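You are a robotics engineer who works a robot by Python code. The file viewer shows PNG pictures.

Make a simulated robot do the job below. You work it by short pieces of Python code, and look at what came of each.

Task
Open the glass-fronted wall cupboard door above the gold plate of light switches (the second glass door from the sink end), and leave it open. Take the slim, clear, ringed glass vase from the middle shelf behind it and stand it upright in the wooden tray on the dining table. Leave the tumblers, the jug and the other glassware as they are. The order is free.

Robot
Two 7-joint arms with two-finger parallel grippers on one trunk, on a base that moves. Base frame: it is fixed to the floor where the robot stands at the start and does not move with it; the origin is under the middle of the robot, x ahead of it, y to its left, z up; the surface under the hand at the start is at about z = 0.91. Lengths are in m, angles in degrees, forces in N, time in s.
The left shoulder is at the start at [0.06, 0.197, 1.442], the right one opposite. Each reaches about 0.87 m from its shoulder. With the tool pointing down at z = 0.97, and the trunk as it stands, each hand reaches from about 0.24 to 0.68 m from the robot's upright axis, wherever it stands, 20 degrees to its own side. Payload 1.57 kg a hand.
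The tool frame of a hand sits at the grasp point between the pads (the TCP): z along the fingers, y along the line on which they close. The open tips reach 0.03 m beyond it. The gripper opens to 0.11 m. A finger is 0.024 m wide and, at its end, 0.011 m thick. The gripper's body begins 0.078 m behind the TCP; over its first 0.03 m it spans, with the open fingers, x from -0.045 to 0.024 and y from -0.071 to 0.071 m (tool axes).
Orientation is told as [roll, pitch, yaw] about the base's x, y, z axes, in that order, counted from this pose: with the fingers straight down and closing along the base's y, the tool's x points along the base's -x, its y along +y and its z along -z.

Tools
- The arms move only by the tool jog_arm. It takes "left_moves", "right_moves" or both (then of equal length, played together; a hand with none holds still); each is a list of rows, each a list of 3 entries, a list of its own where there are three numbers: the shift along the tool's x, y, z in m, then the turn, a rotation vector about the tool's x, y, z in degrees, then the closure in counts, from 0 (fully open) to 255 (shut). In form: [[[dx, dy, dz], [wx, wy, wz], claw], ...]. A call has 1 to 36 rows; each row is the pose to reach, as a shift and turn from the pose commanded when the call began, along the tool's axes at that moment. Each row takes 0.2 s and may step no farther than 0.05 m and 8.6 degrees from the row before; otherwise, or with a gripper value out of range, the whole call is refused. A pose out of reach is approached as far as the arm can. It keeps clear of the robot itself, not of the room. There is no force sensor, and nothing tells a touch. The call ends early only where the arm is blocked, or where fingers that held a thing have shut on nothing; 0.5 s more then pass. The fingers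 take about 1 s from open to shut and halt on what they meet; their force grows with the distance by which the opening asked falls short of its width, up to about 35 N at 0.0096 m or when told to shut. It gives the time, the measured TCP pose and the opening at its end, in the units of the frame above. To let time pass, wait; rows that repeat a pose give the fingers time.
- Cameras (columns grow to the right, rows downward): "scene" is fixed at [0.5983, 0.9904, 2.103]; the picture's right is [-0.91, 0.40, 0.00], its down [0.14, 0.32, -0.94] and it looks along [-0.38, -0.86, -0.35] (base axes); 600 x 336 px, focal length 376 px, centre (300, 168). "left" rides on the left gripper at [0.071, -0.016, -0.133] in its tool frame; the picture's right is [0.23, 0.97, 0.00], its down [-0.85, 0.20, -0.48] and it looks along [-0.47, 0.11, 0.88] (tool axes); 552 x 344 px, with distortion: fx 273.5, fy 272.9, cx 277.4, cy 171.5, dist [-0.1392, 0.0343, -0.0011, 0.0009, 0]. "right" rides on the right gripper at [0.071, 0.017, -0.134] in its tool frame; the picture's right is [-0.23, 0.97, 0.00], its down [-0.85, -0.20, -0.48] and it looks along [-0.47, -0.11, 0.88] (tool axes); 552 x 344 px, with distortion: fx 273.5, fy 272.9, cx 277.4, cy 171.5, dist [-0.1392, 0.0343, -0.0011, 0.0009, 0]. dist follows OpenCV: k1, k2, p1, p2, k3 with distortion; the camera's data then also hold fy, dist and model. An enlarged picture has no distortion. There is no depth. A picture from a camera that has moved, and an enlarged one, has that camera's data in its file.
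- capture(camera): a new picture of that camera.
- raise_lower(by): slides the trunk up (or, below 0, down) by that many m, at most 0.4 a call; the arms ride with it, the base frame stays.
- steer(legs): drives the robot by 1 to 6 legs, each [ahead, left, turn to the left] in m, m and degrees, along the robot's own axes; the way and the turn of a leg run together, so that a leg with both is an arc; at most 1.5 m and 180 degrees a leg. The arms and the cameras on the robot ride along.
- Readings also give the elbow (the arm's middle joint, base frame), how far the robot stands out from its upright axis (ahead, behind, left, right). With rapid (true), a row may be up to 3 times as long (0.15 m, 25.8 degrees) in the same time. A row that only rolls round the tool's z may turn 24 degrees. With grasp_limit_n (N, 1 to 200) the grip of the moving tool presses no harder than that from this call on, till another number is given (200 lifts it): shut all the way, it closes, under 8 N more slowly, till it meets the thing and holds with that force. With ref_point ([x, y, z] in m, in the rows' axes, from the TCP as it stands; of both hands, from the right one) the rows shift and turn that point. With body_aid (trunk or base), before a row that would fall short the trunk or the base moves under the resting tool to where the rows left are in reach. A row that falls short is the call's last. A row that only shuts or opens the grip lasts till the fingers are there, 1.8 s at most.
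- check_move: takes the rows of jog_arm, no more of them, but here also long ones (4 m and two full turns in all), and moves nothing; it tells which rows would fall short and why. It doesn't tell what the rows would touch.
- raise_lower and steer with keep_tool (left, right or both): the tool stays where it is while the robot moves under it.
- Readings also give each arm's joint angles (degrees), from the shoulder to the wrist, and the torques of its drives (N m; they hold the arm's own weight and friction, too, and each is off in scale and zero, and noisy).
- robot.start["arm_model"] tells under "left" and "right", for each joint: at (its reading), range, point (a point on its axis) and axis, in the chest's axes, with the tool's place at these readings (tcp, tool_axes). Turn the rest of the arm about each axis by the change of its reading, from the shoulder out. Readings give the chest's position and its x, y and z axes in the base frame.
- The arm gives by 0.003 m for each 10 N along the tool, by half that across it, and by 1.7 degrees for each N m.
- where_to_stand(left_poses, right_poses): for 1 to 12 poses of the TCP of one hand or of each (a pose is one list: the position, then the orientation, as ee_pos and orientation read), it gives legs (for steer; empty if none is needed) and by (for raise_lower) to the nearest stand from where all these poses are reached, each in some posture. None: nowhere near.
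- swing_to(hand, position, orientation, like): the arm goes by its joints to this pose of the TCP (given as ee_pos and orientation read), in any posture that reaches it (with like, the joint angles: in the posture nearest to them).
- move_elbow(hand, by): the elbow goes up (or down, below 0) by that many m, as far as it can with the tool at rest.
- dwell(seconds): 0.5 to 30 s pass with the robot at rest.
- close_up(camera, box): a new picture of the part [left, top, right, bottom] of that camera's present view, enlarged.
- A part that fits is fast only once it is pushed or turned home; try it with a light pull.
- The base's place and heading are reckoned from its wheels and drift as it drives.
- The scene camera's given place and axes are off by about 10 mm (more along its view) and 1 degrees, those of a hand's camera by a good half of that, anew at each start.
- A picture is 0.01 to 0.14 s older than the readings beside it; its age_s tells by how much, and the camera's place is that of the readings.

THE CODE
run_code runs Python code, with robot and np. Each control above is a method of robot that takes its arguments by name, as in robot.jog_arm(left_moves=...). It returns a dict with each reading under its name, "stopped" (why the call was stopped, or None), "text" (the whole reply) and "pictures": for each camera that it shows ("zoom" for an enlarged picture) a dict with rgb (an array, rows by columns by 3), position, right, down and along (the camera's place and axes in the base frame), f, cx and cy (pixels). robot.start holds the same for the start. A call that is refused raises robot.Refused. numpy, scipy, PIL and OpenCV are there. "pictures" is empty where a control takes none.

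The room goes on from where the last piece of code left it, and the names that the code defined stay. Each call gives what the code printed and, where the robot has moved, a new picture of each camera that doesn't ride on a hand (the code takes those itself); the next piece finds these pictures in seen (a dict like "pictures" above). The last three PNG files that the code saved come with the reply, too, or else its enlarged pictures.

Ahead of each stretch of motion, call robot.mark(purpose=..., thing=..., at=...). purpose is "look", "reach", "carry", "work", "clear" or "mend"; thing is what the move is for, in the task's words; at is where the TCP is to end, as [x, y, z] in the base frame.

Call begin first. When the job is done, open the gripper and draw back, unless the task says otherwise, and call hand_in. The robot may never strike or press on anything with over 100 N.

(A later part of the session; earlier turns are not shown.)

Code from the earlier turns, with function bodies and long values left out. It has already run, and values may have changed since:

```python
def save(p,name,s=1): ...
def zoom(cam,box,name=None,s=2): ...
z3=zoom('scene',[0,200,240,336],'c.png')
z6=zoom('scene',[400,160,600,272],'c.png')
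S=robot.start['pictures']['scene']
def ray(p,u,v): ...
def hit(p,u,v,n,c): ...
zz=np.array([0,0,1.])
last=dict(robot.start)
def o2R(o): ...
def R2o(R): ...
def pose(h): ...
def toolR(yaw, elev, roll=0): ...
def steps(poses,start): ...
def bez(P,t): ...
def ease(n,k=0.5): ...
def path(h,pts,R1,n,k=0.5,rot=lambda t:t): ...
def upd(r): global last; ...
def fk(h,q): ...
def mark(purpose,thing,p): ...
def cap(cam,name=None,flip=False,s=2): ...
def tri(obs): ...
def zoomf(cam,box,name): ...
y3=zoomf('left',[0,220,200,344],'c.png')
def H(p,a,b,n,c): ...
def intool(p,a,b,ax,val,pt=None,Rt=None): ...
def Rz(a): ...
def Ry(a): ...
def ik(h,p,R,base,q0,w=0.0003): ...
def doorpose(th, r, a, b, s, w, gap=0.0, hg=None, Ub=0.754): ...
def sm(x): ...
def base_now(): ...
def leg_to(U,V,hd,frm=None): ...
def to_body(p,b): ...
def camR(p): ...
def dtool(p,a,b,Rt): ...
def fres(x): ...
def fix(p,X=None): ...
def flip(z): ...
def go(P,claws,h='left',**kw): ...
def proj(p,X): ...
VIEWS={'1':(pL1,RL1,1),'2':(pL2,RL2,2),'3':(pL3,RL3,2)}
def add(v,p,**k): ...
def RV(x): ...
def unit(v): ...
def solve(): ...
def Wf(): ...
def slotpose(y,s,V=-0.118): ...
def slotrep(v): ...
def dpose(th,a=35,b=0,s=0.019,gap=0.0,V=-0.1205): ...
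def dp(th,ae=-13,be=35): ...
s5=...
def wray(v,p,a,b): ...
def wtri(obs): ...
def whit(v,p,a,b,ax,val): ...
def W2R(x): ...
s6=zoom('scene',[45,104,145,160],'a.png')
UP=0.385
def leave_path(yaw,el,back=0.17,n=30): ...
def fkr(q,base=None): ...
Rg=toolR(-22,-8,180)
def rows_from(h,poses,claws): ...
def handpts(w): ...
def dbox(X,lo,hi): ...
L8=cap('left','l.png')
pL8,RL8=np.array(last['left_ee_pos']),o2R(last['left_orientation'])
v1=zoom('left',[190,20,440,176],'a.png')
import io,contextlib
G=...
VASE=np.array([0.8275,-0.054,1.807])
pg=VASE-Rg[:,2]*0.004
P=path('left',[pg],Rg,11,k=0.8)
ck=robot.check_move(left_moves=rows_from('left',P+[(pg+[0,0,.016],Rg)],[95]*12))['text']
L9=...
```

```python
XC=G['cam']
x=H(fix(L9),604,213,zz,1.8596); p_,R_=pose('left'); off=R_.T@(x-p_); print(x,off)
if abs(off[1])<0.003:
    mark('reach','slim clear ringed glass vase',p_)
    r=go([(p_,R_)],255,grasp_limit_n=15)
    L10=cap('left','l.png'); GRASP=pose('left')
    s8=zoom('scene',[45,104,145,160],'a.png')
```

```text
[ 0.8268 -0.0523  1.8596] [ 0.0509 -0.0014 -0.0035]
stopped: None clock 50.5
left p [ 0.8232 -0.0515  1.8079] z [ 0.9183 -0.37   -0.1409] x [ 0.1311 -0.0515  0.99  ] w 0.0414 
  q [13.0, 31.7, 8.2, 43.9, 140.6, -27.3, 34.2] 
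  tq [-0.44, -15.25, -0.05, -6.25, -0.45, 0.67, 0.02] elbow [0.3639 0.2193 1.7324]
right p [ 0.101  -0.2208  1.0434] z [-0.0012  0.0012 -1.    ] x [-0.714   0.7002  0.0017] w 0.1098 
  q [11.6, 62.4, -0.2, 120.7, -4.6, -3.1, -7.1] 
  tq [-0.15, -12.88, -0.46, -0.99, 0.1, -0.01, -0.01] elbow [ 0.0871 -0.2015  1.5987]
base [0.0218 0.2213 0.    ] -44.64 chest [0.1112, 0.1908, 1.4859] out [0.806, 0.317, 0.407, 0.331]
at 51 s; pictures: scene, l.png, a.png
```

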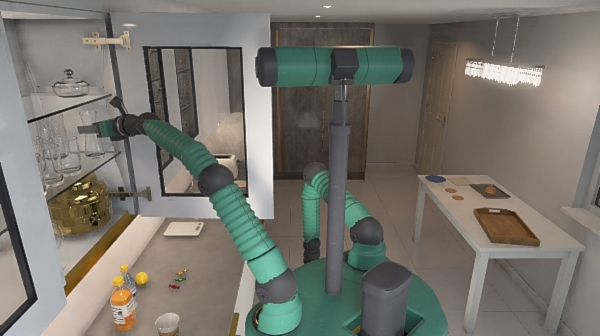

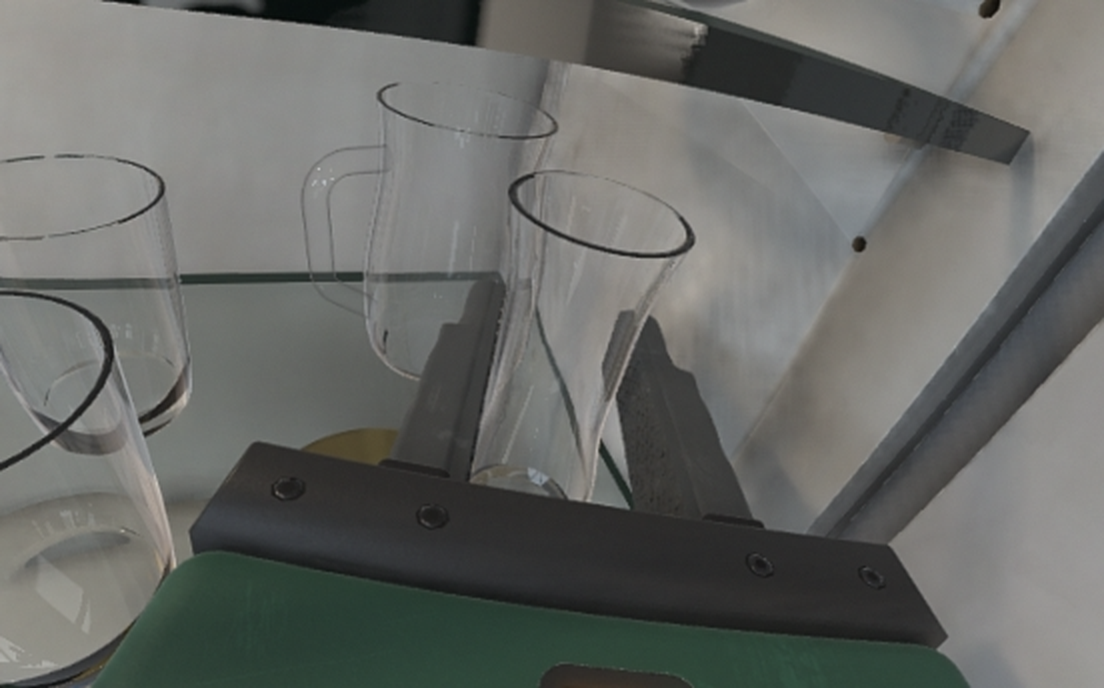

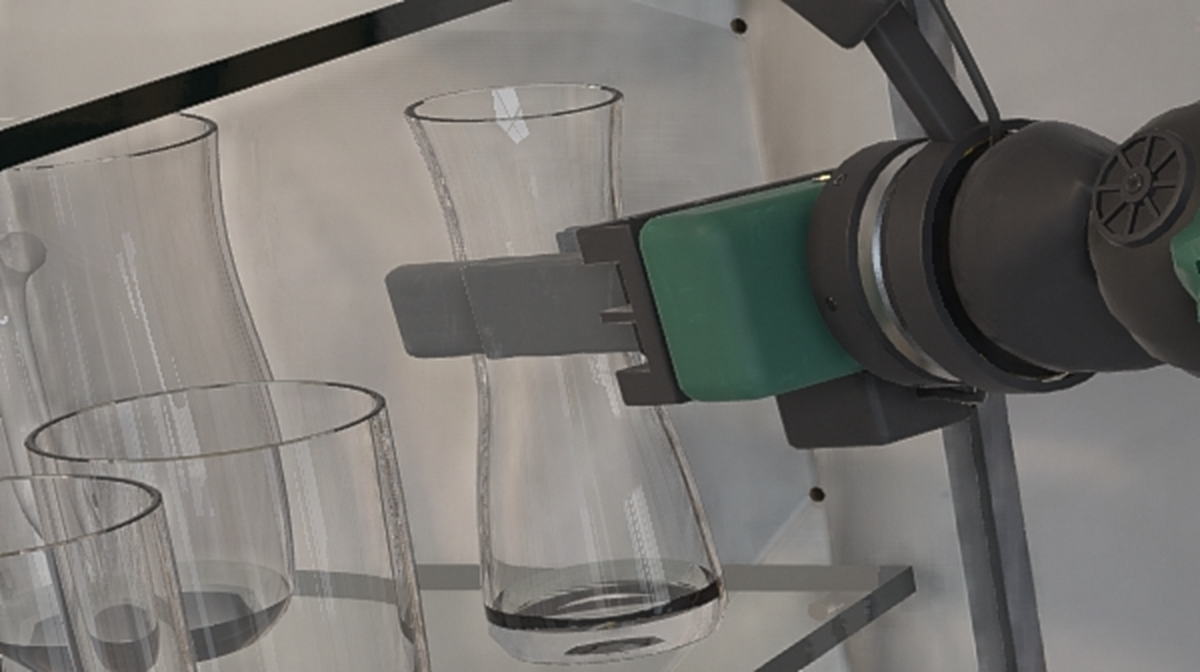

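```python
zW=G['W'][2]
t1=zoom('scene',[462,198,562,254],'a.png'); t2=zoom('scene',[420,235,600,336],'b.png')
print('legs',whit('s',z6,84,496,2,-zW),whit('s',S,464*2,331*2,2,-zW))
for h in(0.73,0.75,0.77):
    print(h,'table W',[whit('s',z6,a,b,2,h-zW)[:2] for a,b in [(105,91),(522,91),(482,527),(1114,526)]])
    print('   room',[W2R(whit('s',z6,a,b,2,h-zW))[:2] for a,b in [(105,91),(522,91),(482,527),(1114,526)]])
    print('   tray',[W2R(whit('s',z6,a,b,2,h-zW))[:2] for a,b in [(440,320),(548,497),(836,519)]])
BASE=[0.024,0.22,1.486,-44.64]
def out_path(pe,yawe,n=32):
    p0,R0_=pose('left'); d=unit(R0_[:,2]*[1,1,0])
    P=[(p0+[0,0,0.004],R0_),(p0+[0,0,0.011]-d*0.002,R0_),(p0+[0,0,0.016]-d*0.010,R0_),(p0+[0,0,0.017]-d*0.025,R0_)]
    ps=P[-1][0]; ctrl=[ps,ps-d*0.13,ps-d*0.21+[0,0.02,0.03],np.array(pe)+[-0.07,-0.06,0.22],np.array(pe)+[-0.04,-0.01,0.03],pe]
    for t in np.arange(1,n+1)/n:
        P.append((bez(ctrl,t),Rz((yawe+22)*sm((t-0.2)/0.7))@R0_))
    return P
for pe,ye in [([0.70,0.08,1.32],5),([0.69,0.05,1.32],-5)]:
    P=out_path(pe,ye); q=np.array(last['left_joint angles'],float)
    print(steps(P,pose('left')),robot.check_move(left_moves=rows_from('left',P,[255]*36))['text'][:300])
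    for i,(p_,R_) in enumerate(P):
        q,e,pts=ik('left',p_,R_,BASE,q)
        if i%3==2: print(i+1,p_,q.round(),round(e,3),pts[3].round(2))
```

```text
legs [-1.8727 -2.7357 -1.4506] [-1.863  -1.451  -1.4506]
0.73 table W [array([-1.8692, -2.8602]), array([-2.6011, -2.8597]), array([-1.8583, -1.4346]), array([-2.5892, -1.432 ])]
   room [array([-1.0653, -2.5495]), array([-1.7969, -2.5673]), array([-1.0901, -1.124 ]), array([-1.8208, -1.1397])]
   tray [array([-1.2691, -1.6593]), array([-1.1973, -1.1921]), array([-1.5083, -1.1491])]
0.75 table W [array([-1.8503, -2.8067]), array([-2.5715, -2.8062]), array([-1.8396, -1.4019]), array([-2.5598, -1.3994])]
   room [array([-1.0477, -2.4955]), array([-1.7687, -2.5131]), array([-1.0721, -1.0909]), array([-1.7922, -1.1064])]
   tray [array([-1.2486, -1.6184]), array([-1.1778, -1.158 ]), array([-1.4843, -1.1156])]
0.77 table W [array([-1.8314, -2.7532]), array([-2.5419, -2.7527]), array([-1.8208, -1.3693]), array([-2.5304, -1.3668])]
   room [array([-1.0302, -2.4416]), array([-1.7404, -2.4588]), array([-1.0542, -1.0578]), array([-1.7636, -1.073 ])]
   tray [array([-1.2281, -1.5774]), array([-1.1583, -1.1239]), array([-1.4602, -1.0821])]
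(np.float64(0.02733172506227081), np.float64(1.8066904496173495)) every row is in reach
3 [ 0.8139 -0.0478  1.8239] [ 13.  32.   9.  41. 141. -30.  32.] 0.0 [0.36 0.22 1.73]
6 [ 0.7643 -0.0272  1.8252] [ 10.  18.   4.  63. 136. -24.  43.] 0.0 [0.31 0.25 1.77]
9 [ 0.7187 -0.0065  1.8203] [  6.   7.   1.  78. 127. -22.  53.] 0.0 [0.26 0.28 1.79]
12 [0.6839 0.0102 1.8003] [  5.  -1.   1.  91. 113. -21.  68.] 0.0 [0.23 0.3  1.8 ]
15 [0.6599 0.0228 1.7609] [  5.  -5.   4. 103.  94. -24.  90.] 0.0 [0.21 0.32 1.8 ]
18 [0.6462 0.032  1.7026] [  4.  -5.   6. 114.  77. -33. 111.] 0.0 [0.21 0.32 1.8 ]
21 [0.6415 0.0393 1.6297] [  2.  -0.   8. 122.  67. -45. 128.] 0.0 [0.23 0.3  1.8 ]
24 [0.6445 0.0462 1.5492] [  1.  11.   9. 127.  62. -58. 142.] 0.0 [0.27 0.26 1.79]
27 [0.6532 0.054  1.4696] [ -0.  24.   8. 127.  59. -68. 153.] 0.0 [0.31 0.21 1.76]
30 [0.6663 0.0632 1.3997] [ -0.  38.   7. 123.  58. -74. 161.] 0.0 [0.35 0.17 1.71]
33 [0.6821 0.0727 1.3477] [  1.  47.   5. 119.  55. -76. 166.] 0.0 [0.38 0.15 1.67]
36 [0.7  0.08 1.32] [  2.  52.   3. 115.  52. -76. 169.] 0.0 [0.4  0.14 1.65]
(np.float64(0.02721221884596643), np.float64(1.1375458386479644)) every row is in reach
3 [ 0.8139 -0.0478  1.8239] [ 13.  32.   9.  41. 141. -30.  32.] 0.0 [0.36 0.22 1.73]
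6 [ 0.7642 -0.0272  1.8252] [ 10.  18.   4.  63. 135. -24.  43.] 0.0 [0.31 0.25 1.77]
9 [ 0.7184 -0.0074  1.8203] [  6.   7.   1.  78. 127. -22.  53.] 0.0 [0.26 0.28 1.79]
12 [0.6828 0.0071 1.8003] [  4.  -0.   1.  90. 113. -21.  68.] 0.0 [0.23 0.3  1.8 ]
15 [0.6576 0.016  1.7609] [  4.  -5.   4. 102.  94. -24.  90.] 0.0 [0.21 0.32 1.8 ]
18 [0.6423 0.0205 1.7026] [  3.  -5.   6. 114.  75. -31. 112.] 0.0 [0.21 0.32 1.8 ]
21 [0.636  0.0225 1.6297] [  2.  -1.   7. 123.  63. -41. 131.] 0.0 [0.22 0.3  1.8 ]
24 [0.6372 0.0245 1.5492] [  0.  10.   8. 128.  55. -54. 145.] 0.0 [0.26 0.26 1.79]
27 [0.6446 0.0282 1.4696] [ -0.  23.   8. 129.  51. -65. 156.] 0.0 [0.31 0.21 1.76]
30 [0.6567 0.0346 1.3997] [ -0.  36.   7. 126.  48. -72. 164.] 0.0 [0.35 0.17 1.72]
33 [0.6722 0.0429 1.3477] [  1.  46.   5. 122.  44. -76. 169.] 0.0 [0.38 0.15 1.68]
36 [0.69 0.05 1.32] [  2.  52.   4. 119.  41. -76. 171.] 0.0 [0.4  0.14 1.65]
at 51 s; pictures: scene, a.png, b.png
```

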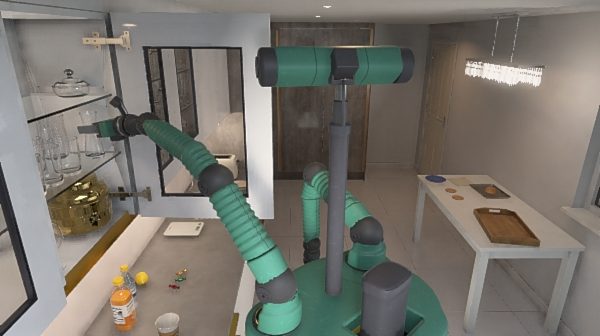

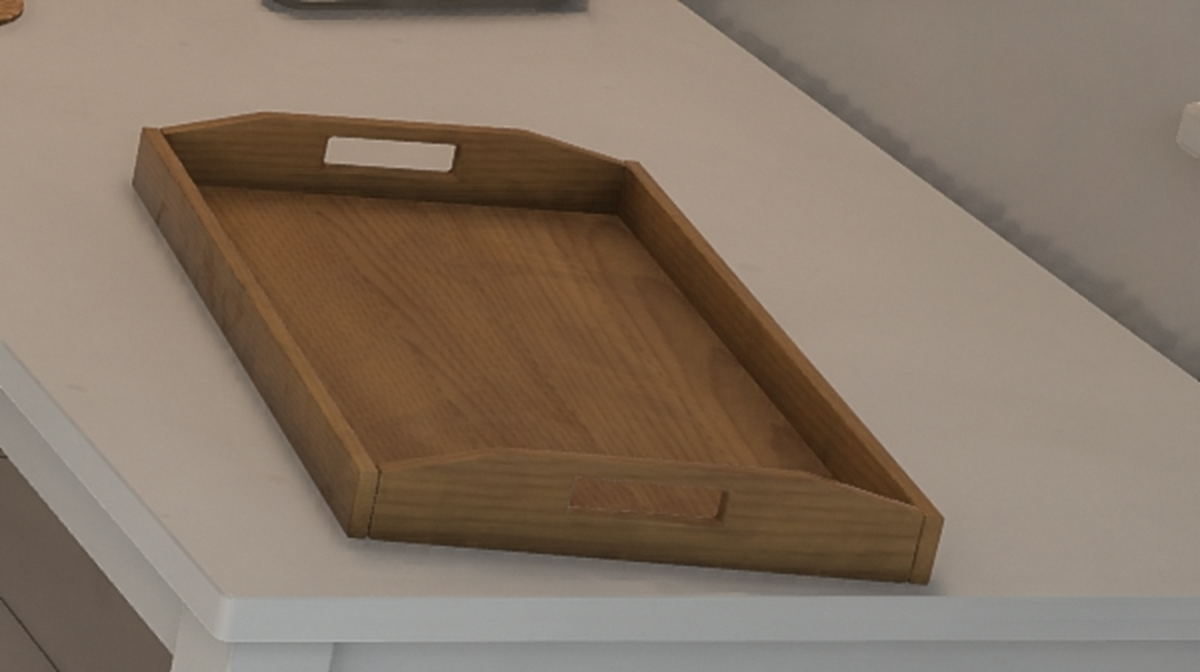

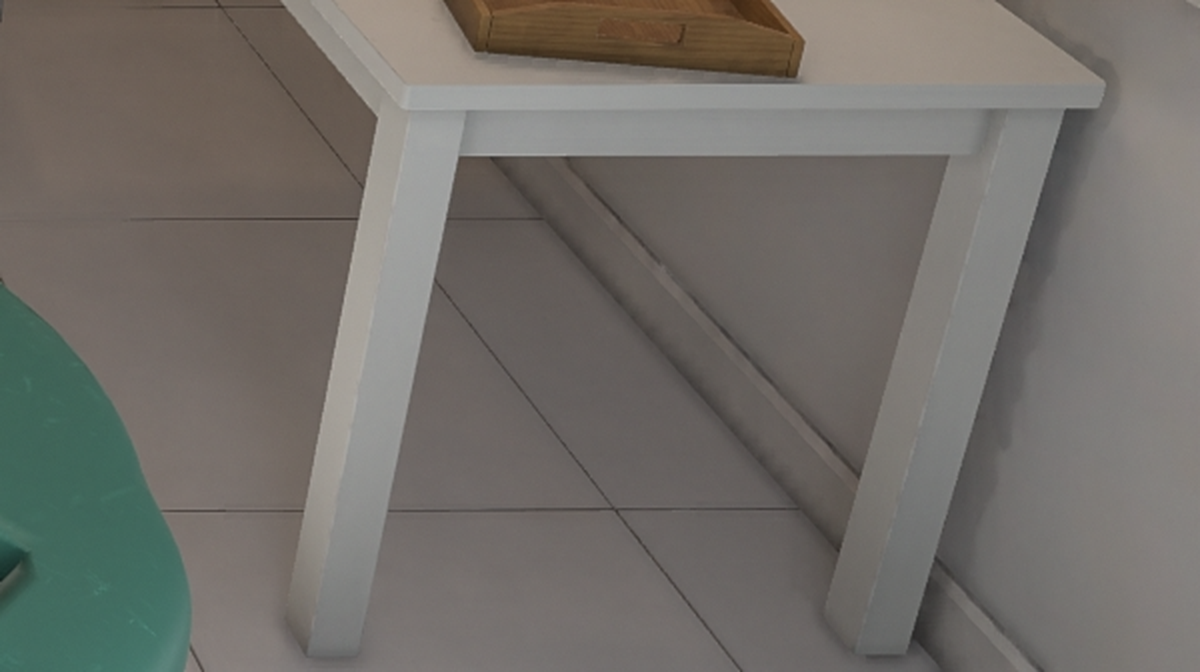

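```python
def out_path(pe,yawe,n=28):
    p0,R0_=pose('left'); d=unit(R0_[:,2]*[1,1,0])
    P=[(p0+[0,0,0.004],R0_),(p0+[0,0,0.011]-d*0.002,R0_),(p0+[0,0,0.016]-d*0.010,R0_),(p0+[0,0,0.017]-d*0.025,R0_)]
    ps=P[-1][0]; ctrl=[ps,ps-d*0.11,ps-d*0.19+[0,0.02,0.035],np.array(pe)+[-0.04,-0.03,0.19],np.array(pe)+[-0.005,0,0.03],pe]
    for t in np.arange(1,n+1)/n:
        P.append((bez(ctrl,t),Rz((yawe+22)*sm((t-0.2)/0.75))@R0_))
    return P
P=out_path([0.68,0.06,1.50],0)
for p_,R_ in P[4:16]: print(p_)
ck=robot.check_move(left_moves=rows_from('left',P,[255]*len(P)))['text']; print(ck,steps(P,pose('left')))
ok=all(1.818<p_[2]<1.835 for p_,_ in P[2:] if p_[0]>0.72)
if ck.startswith('every row') and ok:
    mark('carry','slim clear ringed glass vase',[-1.36,-1.386,0.85])
    r=go(P,255)
    L11=cap('left','l.png')
    s9=zoom('scene',[0,90,200,202],'a.png')
```

```text
[ 0.7822 -0.0348  1.8252]
[ 0.7652 -0.0273  1.8259]
[ 0.7492 -0.02    1.8263]
[ 0.7344 -0.0129  1.826 ]
[ 0.7207 -0.0062  1.8246]
[0.7083 0.0001 1.8219]
[0.6972 0.006  1.8176]
[0.6874 0.0114 1.8116]
[0.6789 0.0163 1.8038]
[0.6718 0.0207 1.7941]
[0.666  0.0247 1.7825]
[0.6614 0.0283 1.7691]
every row is in reach (np.float64(0.020884724951153625), np.float64(1.567960263470469))
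stopped: None clock 58.1
left p [0.6785 0.0604 1.5006] z [ 0.9898 -0.0007 -0.1426] x [ 0.1426 -0.0009  0.9898] w 0.0414 
  q [4.4, 20.0, 8.7, 124.4, 57.4, -62.0, 148.4] 
  tq [-1.73, -11.24, -0.33, -5.66, -0.96, -1.62, 0.14] elbow [0.3018 0.2273 1.7681]
right p [ 0.1014 -0.2208  1.0434] z [-0.0012  0.0012 -1.    ] x [-0.714   0.7002  0.0017] w 0.1098 
  q [11.5, 62.4, -0.2, 120.6, -4.6, -3.1, -7.1] 
  tq [-0.21, -12.92, -0.32, -0.75, 0.12, -0.04, -0.02] elbow [ 0.0871 -0.2015  1.5987]
base [0.0218 0.2213 0.    ] -44.64 chest [0.1115, 0.1911, 1.4858] out [0.629, 0.317, 0.389, 0.331]
at 58 s; pictures: scene, l.png, a.png
```

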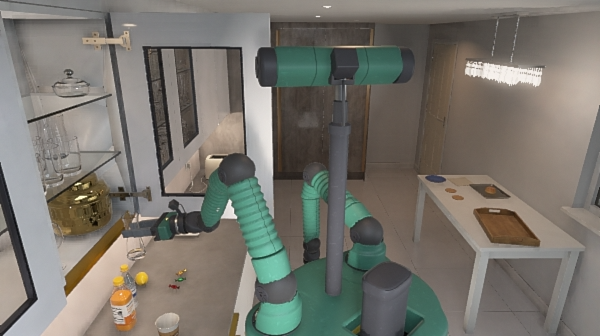

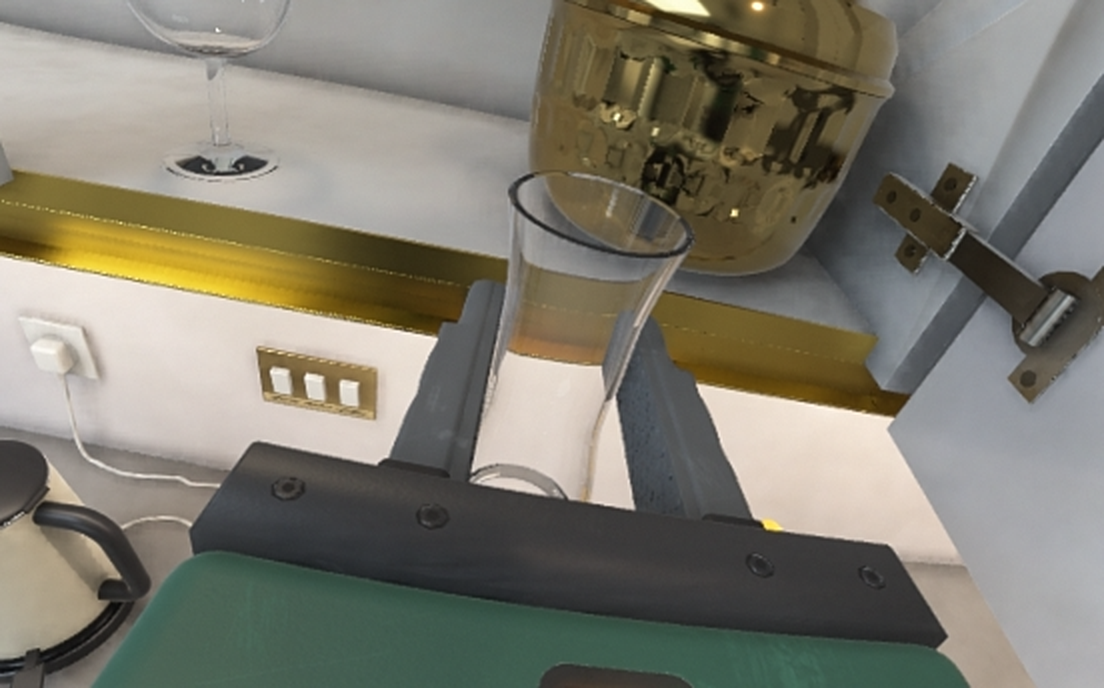

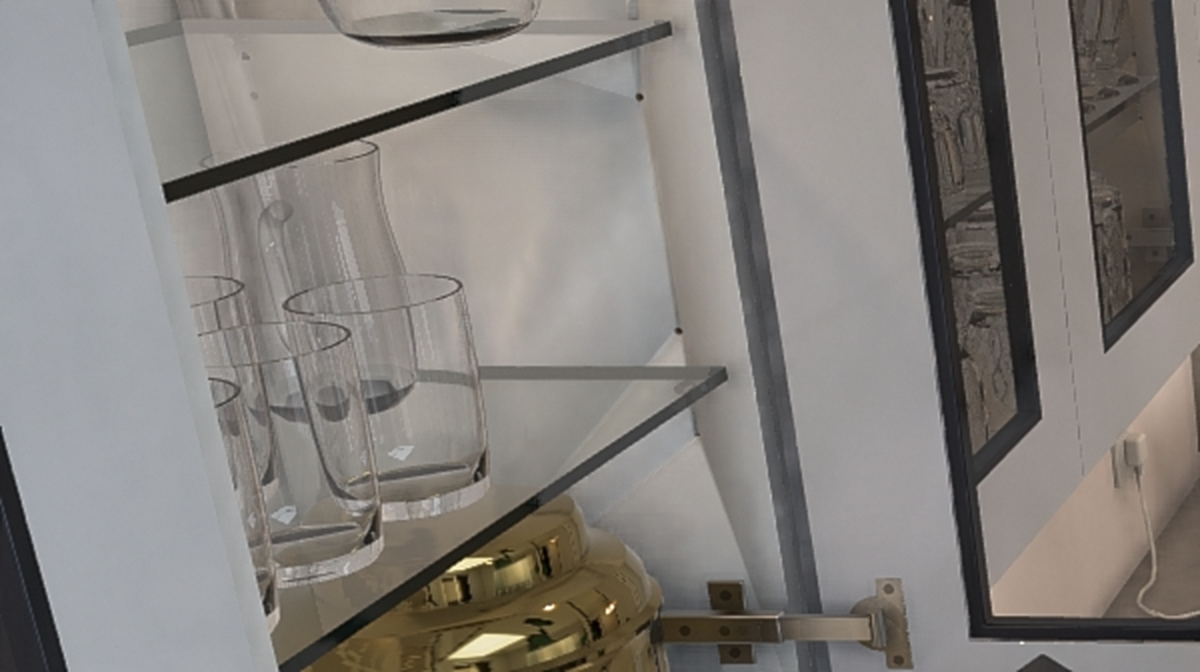

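```python
b0,h0=base_now()
WP=[(-0.30,0.06,-62),(-0.60,-1.27,-204)]
legs=[];frm=(b0,h0)
for w in WP: legs.append(leg_to(*w,frm=frm)); frm=(np.array([w[0],w[1],0]),w[2])
print(legs,[np.hypot(*l[:2]) for l in legs])
WP=[(-0.30,0.06,-62),(-0.47,-0.60,-133),(-0.60,-1.27,-204)]
legs=[];frm=(b0,h0)
for w in WP: legs.append(leg_to(*w,frm=frm)); frm=(np.array([w[0],w[1],0]),w[2])
print(legs)
DN=0.28
parts=dict(headL=([.25,.18,2.01],.06),headR=([-.14,.18,2.01],.06),elbL=([.302,.227,1.768],.06),foreL=([.37,.14,1.65],.05),cam=([.54,.075,1.62],.04),vase=([.683,.06,1.44],.04),elbR=([.087,-.2,1.6],.06),handR=([.1,-.22,1.08],.09),trunk=([.022,.221,1.03],.34))
boxes=dict(door=([.24,-.147,1.45],[.745,-.12,2.3]),counter=([.42,-3,0],[1.1,2,.92]),table=([-1.8,-2.55,0],[-1.06,-1.1,.81]),wallcup=([.73,-2,1.43],[1.1,.9,2.3]))
mn={};b,h=b0.copy(),h0
for l in legs:
    for k in range(100):
        b=b+Rz(h+l[2]/200)@np.array([l[0],l[1],0])/100; h+=l[2]/100
        for nm,(x,rad) in parts.items():
            X=b+Rz(h-h0)@(np.array(x)-b0)-[0,0,DN]
            for bn,(lo,hi) in boxes.items():
                d=dbox(X[None],lo,hi)-rad; mn[nm,bn]=min(mn.get((nm,bn),9),d)
print({k:round(float(v),3) for k,v in mn.items() if v<0.25},b,h)
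print('cup',W2R(whit('s',z3,827,603,2,1.02-zW)),'juice cap',W2R(whit('s',z3,585,393,2,1.14-zW)))
```

```text
[[-0.06309085826670915, -0.35584690630238847, -17.36], [1.54295325708416, 0.9012269644446095, -142.0]] [np.float64(0.36139656490040245), np.float64(1.7868729095793756)]
[[-0.06309085826670915, -0.35584690630238847, -17.36], [0.7218502783111449, -0.08791645020445503, -71.0], [0.2784433331734635, 0.6728643144249687, -71.0]]
{('headL', 'door'): 0.169, ('elbL', 'door'): 0.168, ('foreL', 'door'): 0.093, ('cam', 'door'): 0.07, ('cam', 'wallcup'): 0.173, ('vase', 'counter'): 0.2, ('vase', 'wallcup'): 0.235, ('elbR', 'door'): 0.151, ('handR', 'counter'): 0.234, ('handR', 'table'): 0.226, ('trunk', 'counter'): 0.061, ('trunk', 'table'): 0.12} [-0.6  -1.27  0.  ] -204.00000000000034
cup [ 0.668  -0.0613  1.02  ] juice cap [ 0.8947 -0.1681  1.14  ]
at 58 s; pictures: none, as the robot has not moved
```

```python
mark('carry','slim clear ringed glass vase',[-1.36,-1.386,0.85])
r=robot.raise_lower(by=-DN); upd(r)
if r['stopped'] is None:
    upd(robot.steer(legs=legs))
L12=cap('left','l.png'); pL12,RL12=np.array(last['left_ee_pos']),o2R(last['left_orientation'])
s10=zoom('scene',[400,130,600,242],'a.png')
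R12=cap('right','r.png')
```

```text
stopped: None clock 62.1
left p [0.6771 0.0598 1.2214] z [ 0.99   -0.0024 -0.1409] x [ 0.1409 -0.0013  0.99  ] w 0.0414 
  q [3.1, 20.0, 7.3, 124.4, 57.5, -61.7, 148.7] 
  tq [-0.82, -11.33, -0.36, -6.04, -0.86, -1.57, 0.11] elbow [0.3023 0.2263 1.4863]
right p [ 0.0996 -0.2198  0.7632] z [-0.0012  0.0012 -1.    ] x [-0.714   0.7002  0.0017] w 0.1098 
  q [11.8, 62.5, 0.0, 120.5, -1.7, -3.0, -10.1] 
  tq [-0.47, -13.28, -0.31, -1.03, 0.16, 0.03, -0.04] elbow [ 0.0866 -0.2032  1.3188]
base [0.0218 0.2213 0.    ] -44.64 chest [0.1106, 0.1936, 1.2054] out [0.628, 0.317, 0.389, 0.331]
stopped: None clock 71.7
left p [-1.2698 -1.368   1.2203] z [-0.9199 -0.3654 -0.1426] x [-0.1329 -0.0517  0.9898] w 0.0414 
  q [3.1, 20.0, 7.4, 124.4, 57.5, -61.8, 148.7] 
  tq [-0.56, -11.62, -1.22, -5.69, -0.99, -1.48, 0.17] elbow [-0.8628 -1.3857  1.4883]
right p [-0.8391 -0.8935  0.7635] z [ 0.0009 -0.0023 -1.    ] x [ 0.9236 -0.3834  0.0017] w 0.1098 
  q [11.8, 62.5, 0.0, 120.4, -1.7, -2.9, -10.1] 
  tq [-0.5, -13.32, -0.42, -0.59, 0.15, -0.04, 0.0] elbow [-0.8218 -0.9057  1.3177]
base [-0.6008 -1.275   0.    ] 157.36 chest [-1.0659, -0.9217, 1.207] out [0.628, 0.313, 0.388, 0.332]
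at 72 s; pictures: scene, l.png, a.png, r.png
```

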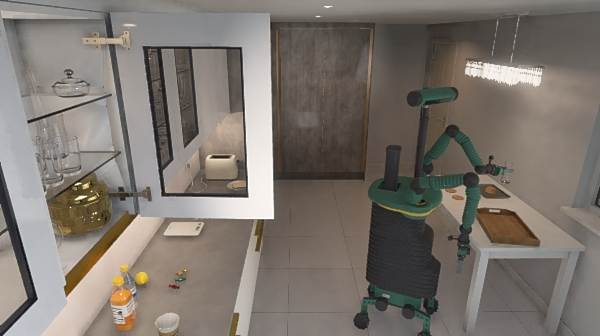

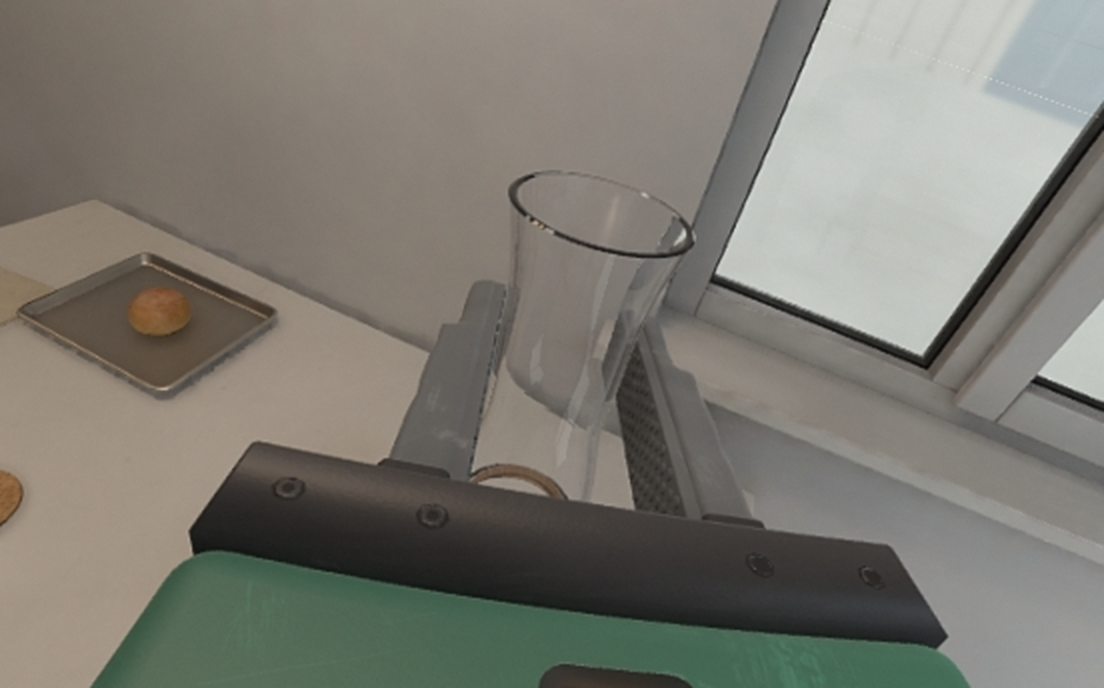

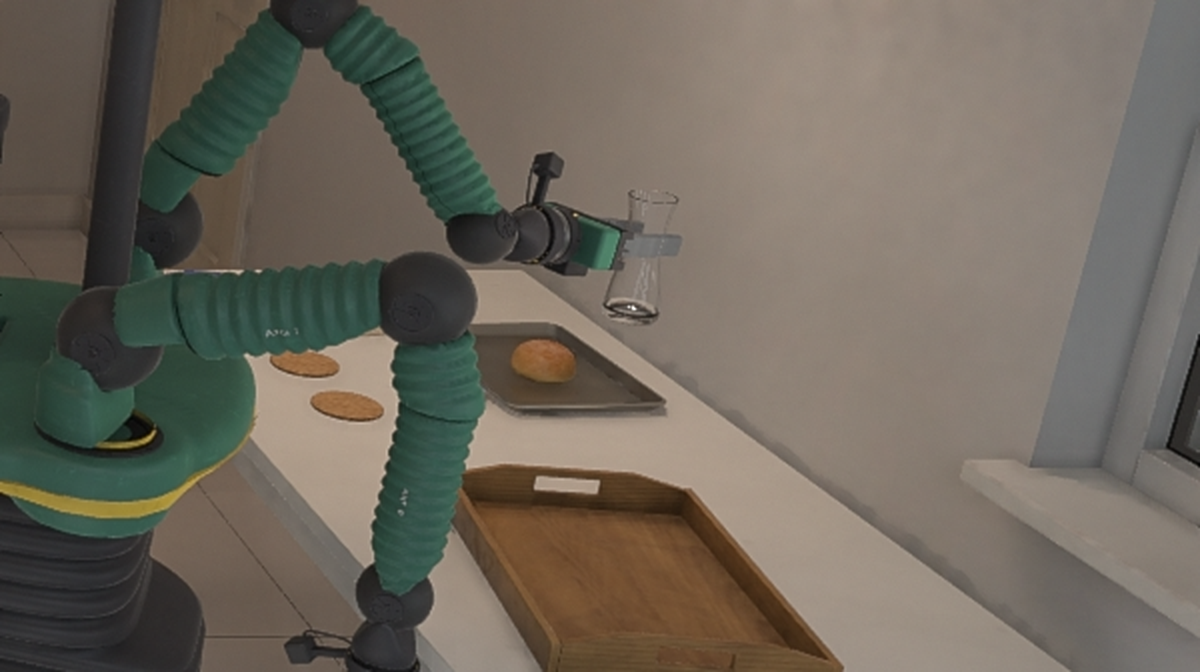

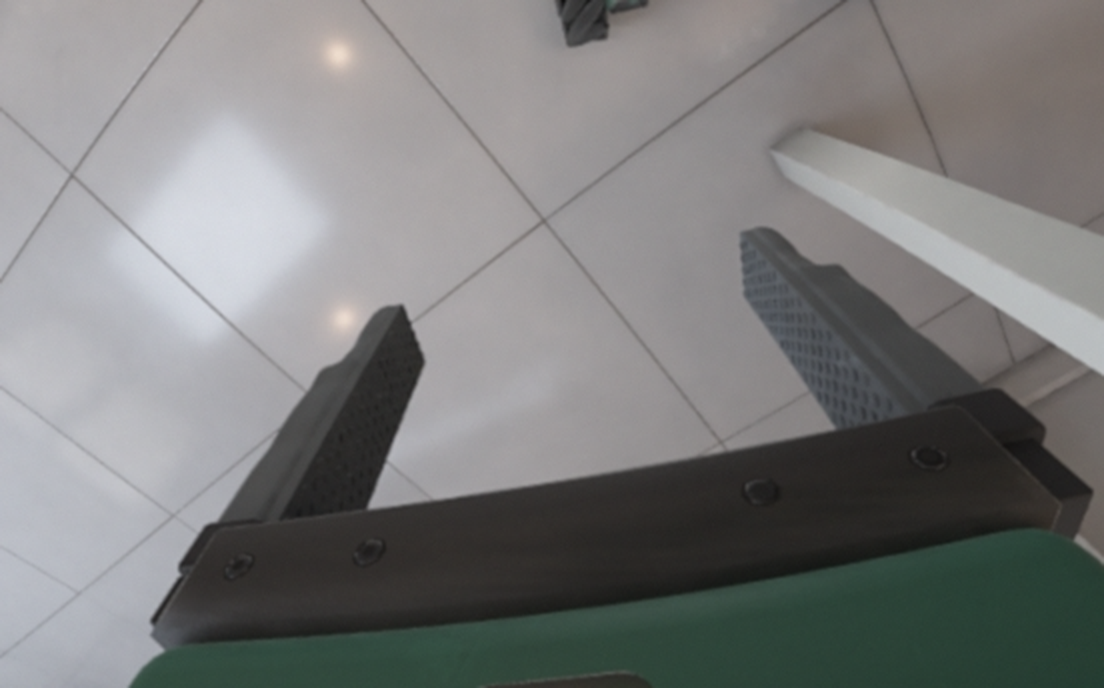

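```python
u1=zoom('left',[0,90,180,202],'a.png'); s11=zoom('scene',[450,145,550,201])
mark('carry','slim clear ringed glass vase',[-1.36,-1.386,0.85])
upd(robot.raise_lower(by=-0.265))
L13=cap('left','l.png'); pL13,RL13=np.array(last['left_ee_pos']),o2R(last['left_orientation'])
s12=zoom('scene',[450,185,560,247],'b.png')
```

```text
stopped: None clock 75.4
left p [-1.2717 -1.3691  0.9563] z [-0.9195 -0.367  -0.1409] x [-0.1311 -0.0515  0.99  ] w 0.0414 
  q [3.2, 19.9, 7.5, 124.3, 57.6, -61.7, 148.5] 
  tq [-1.0, -11.57, -0.65, -5.66, -1.02, -1.66, 0.17] elbow [-0.8618 -1.3832  1.2209]
right p [-0.8381 -0.895   0.4986] z [ 0.0009 -0.0023 -1.    ] x [ 0.9236 -0.3834  0.0017] w 0.1098 
  q [11.8, 62.3, 0.1, 120.4, -0.4, -2.7, -11.4] 
  tq [-0.03, -12.75, -0.38, -1.19, 0.13, -0.08, 0.0] elbow [-0.819  -0.907   1.0547]
base [-0.6007 -1.275   0.    ] 157.36 chest [-1.0667, -0.9217, 0.9403] out [0.628, 0.314, 0.389, 0.331]
at 75 s; pictures: scene, a.png, l.png, b.png
```

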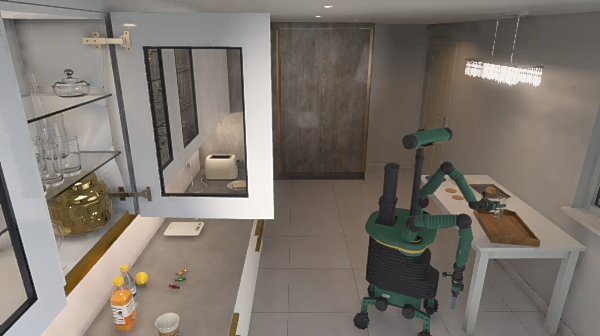

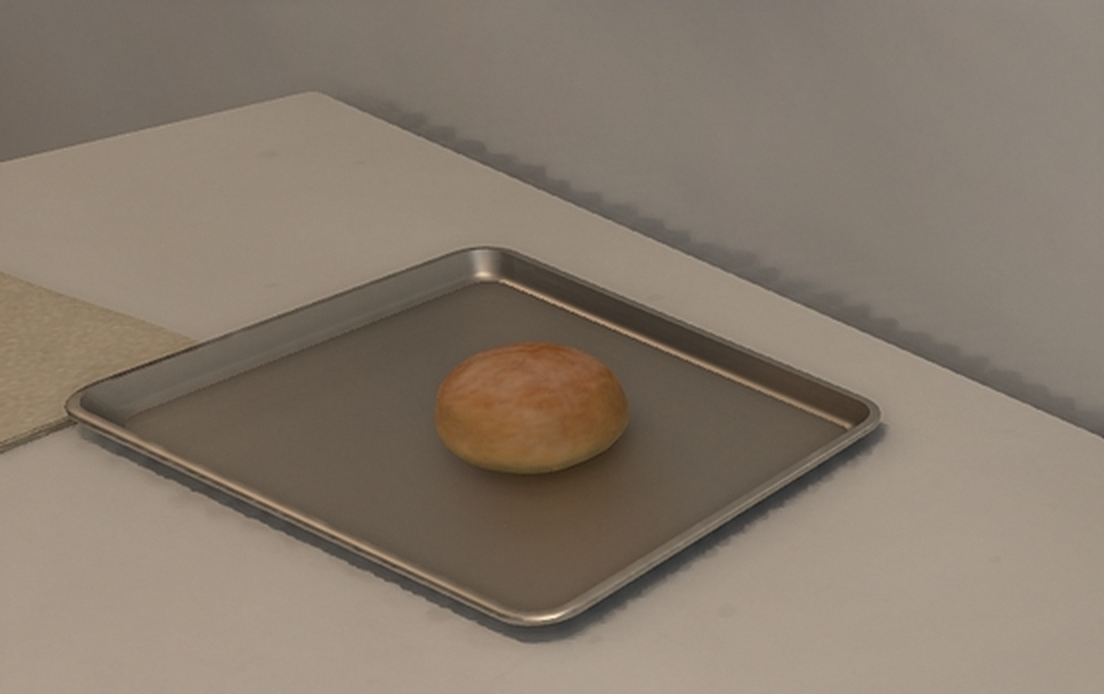

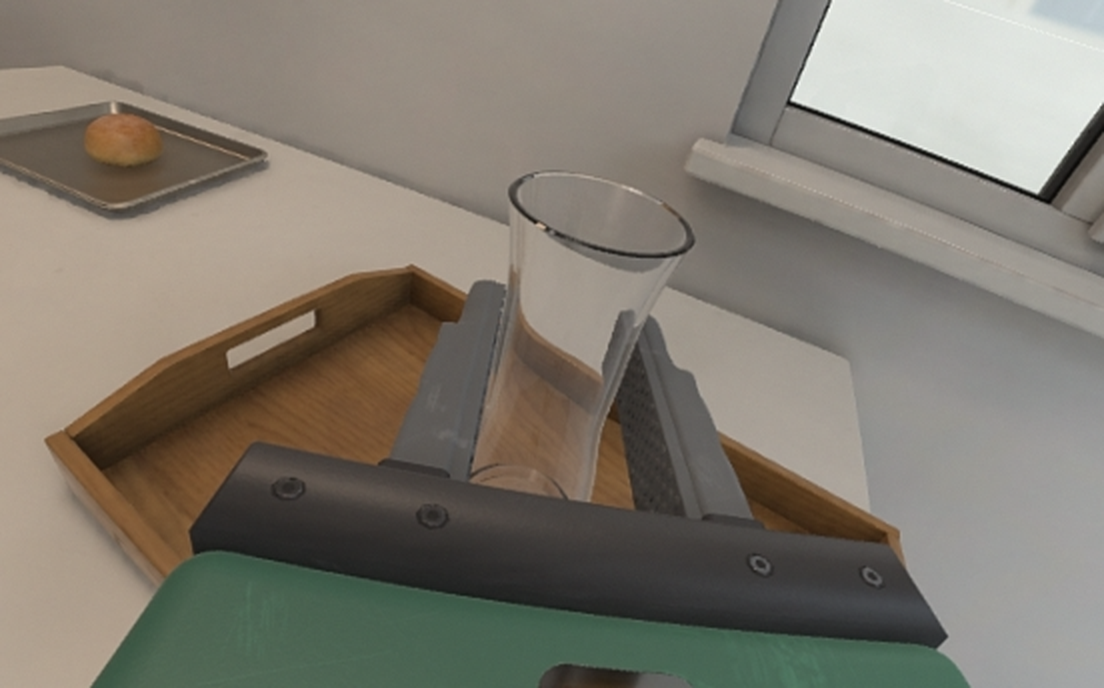

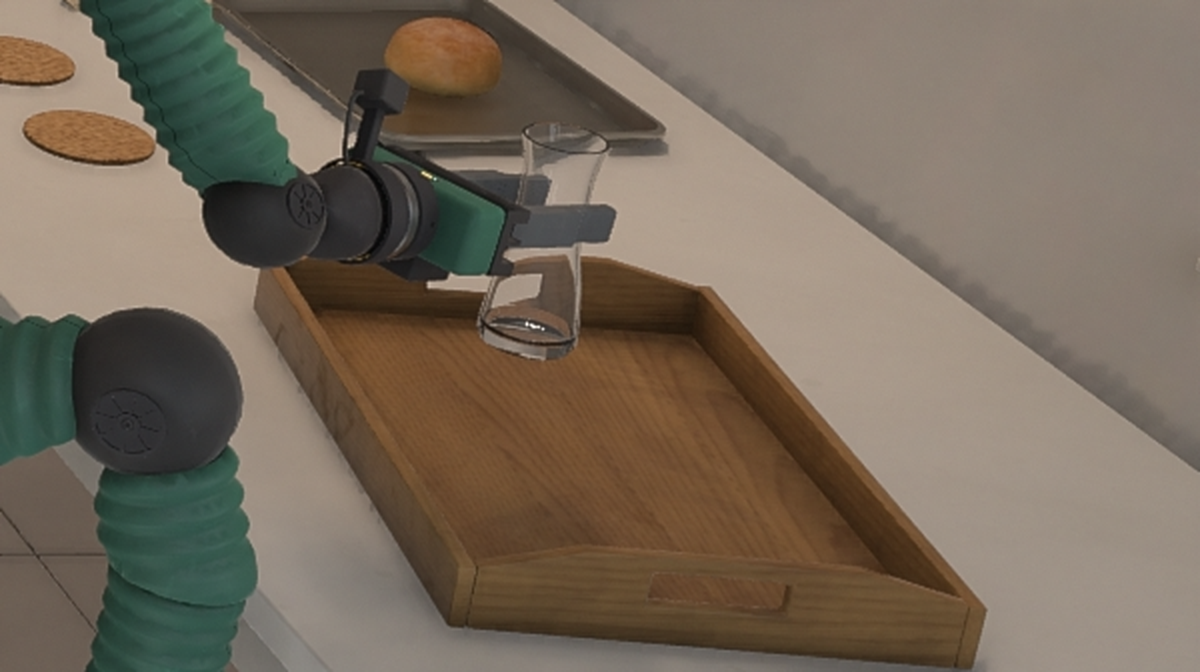

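```python
u2=zoom('left',[0,15,180,127],'a.png'); u3=zoom('left',[10,120,230,257],'b.png'); u4=zoom('left',[320,55,552,290],'c.png')
```

```text
at 75 s; pictures: a.png, b.png, c.png
```

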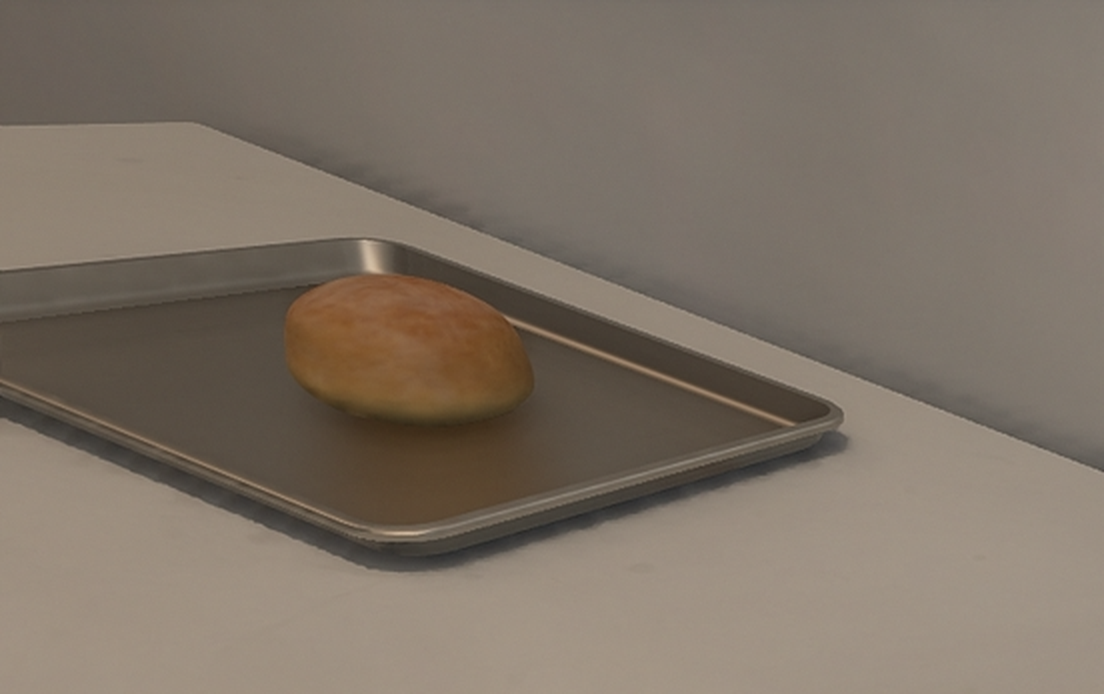

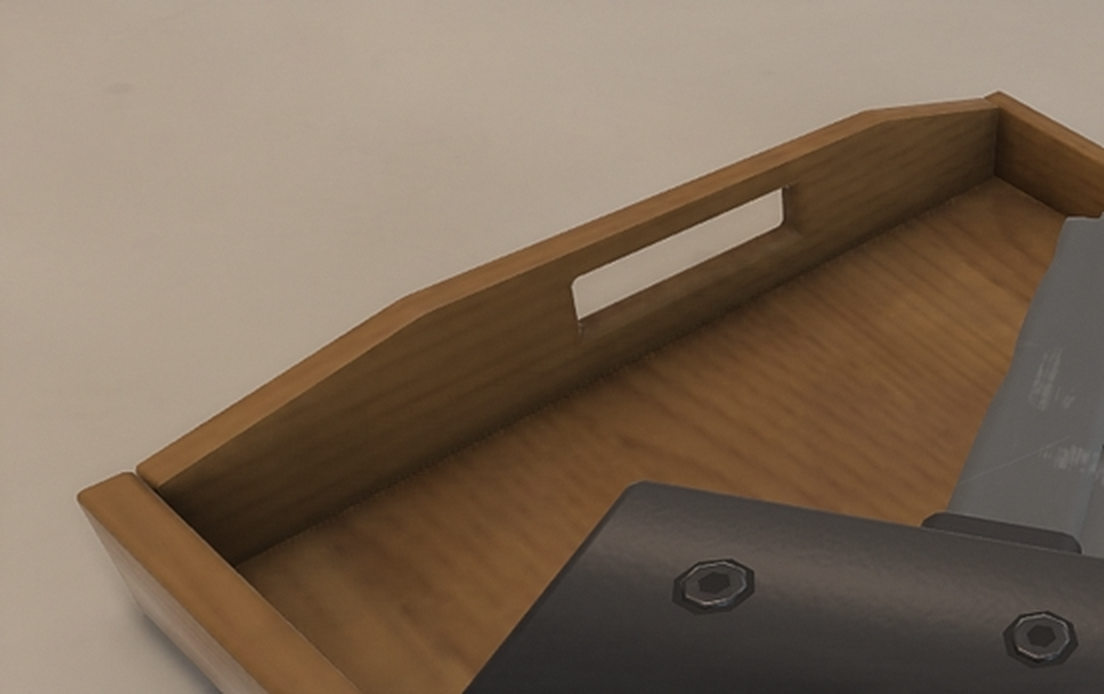

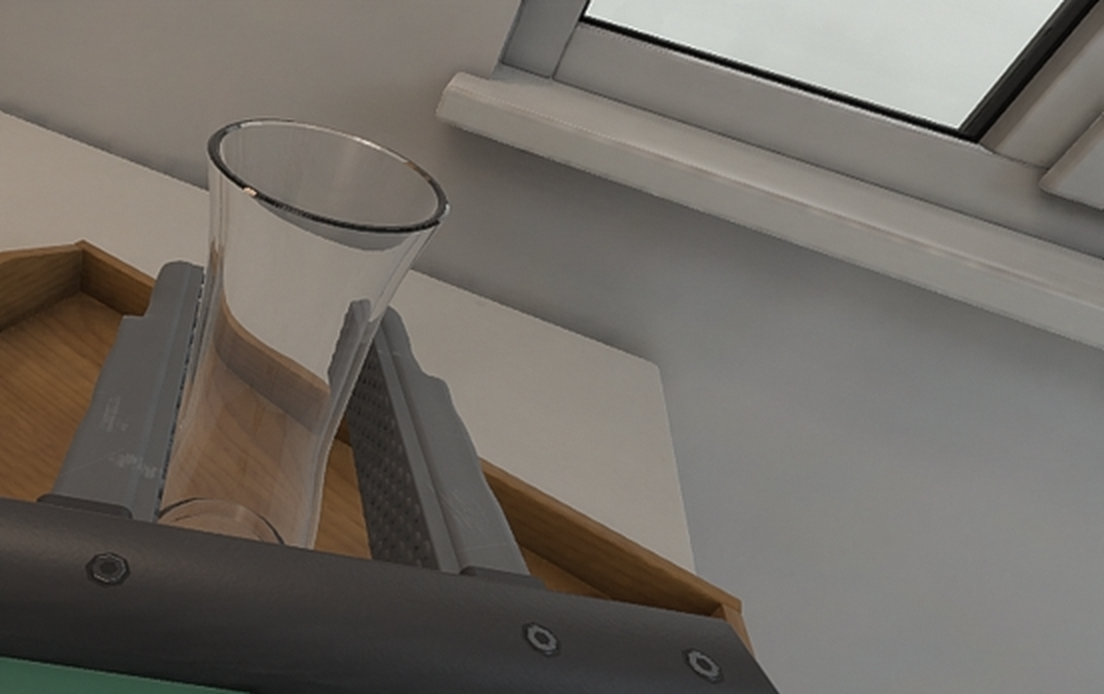

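```python
save(s11,'a.png',2)
```

```text
at 75 s; pictures: a.png
```

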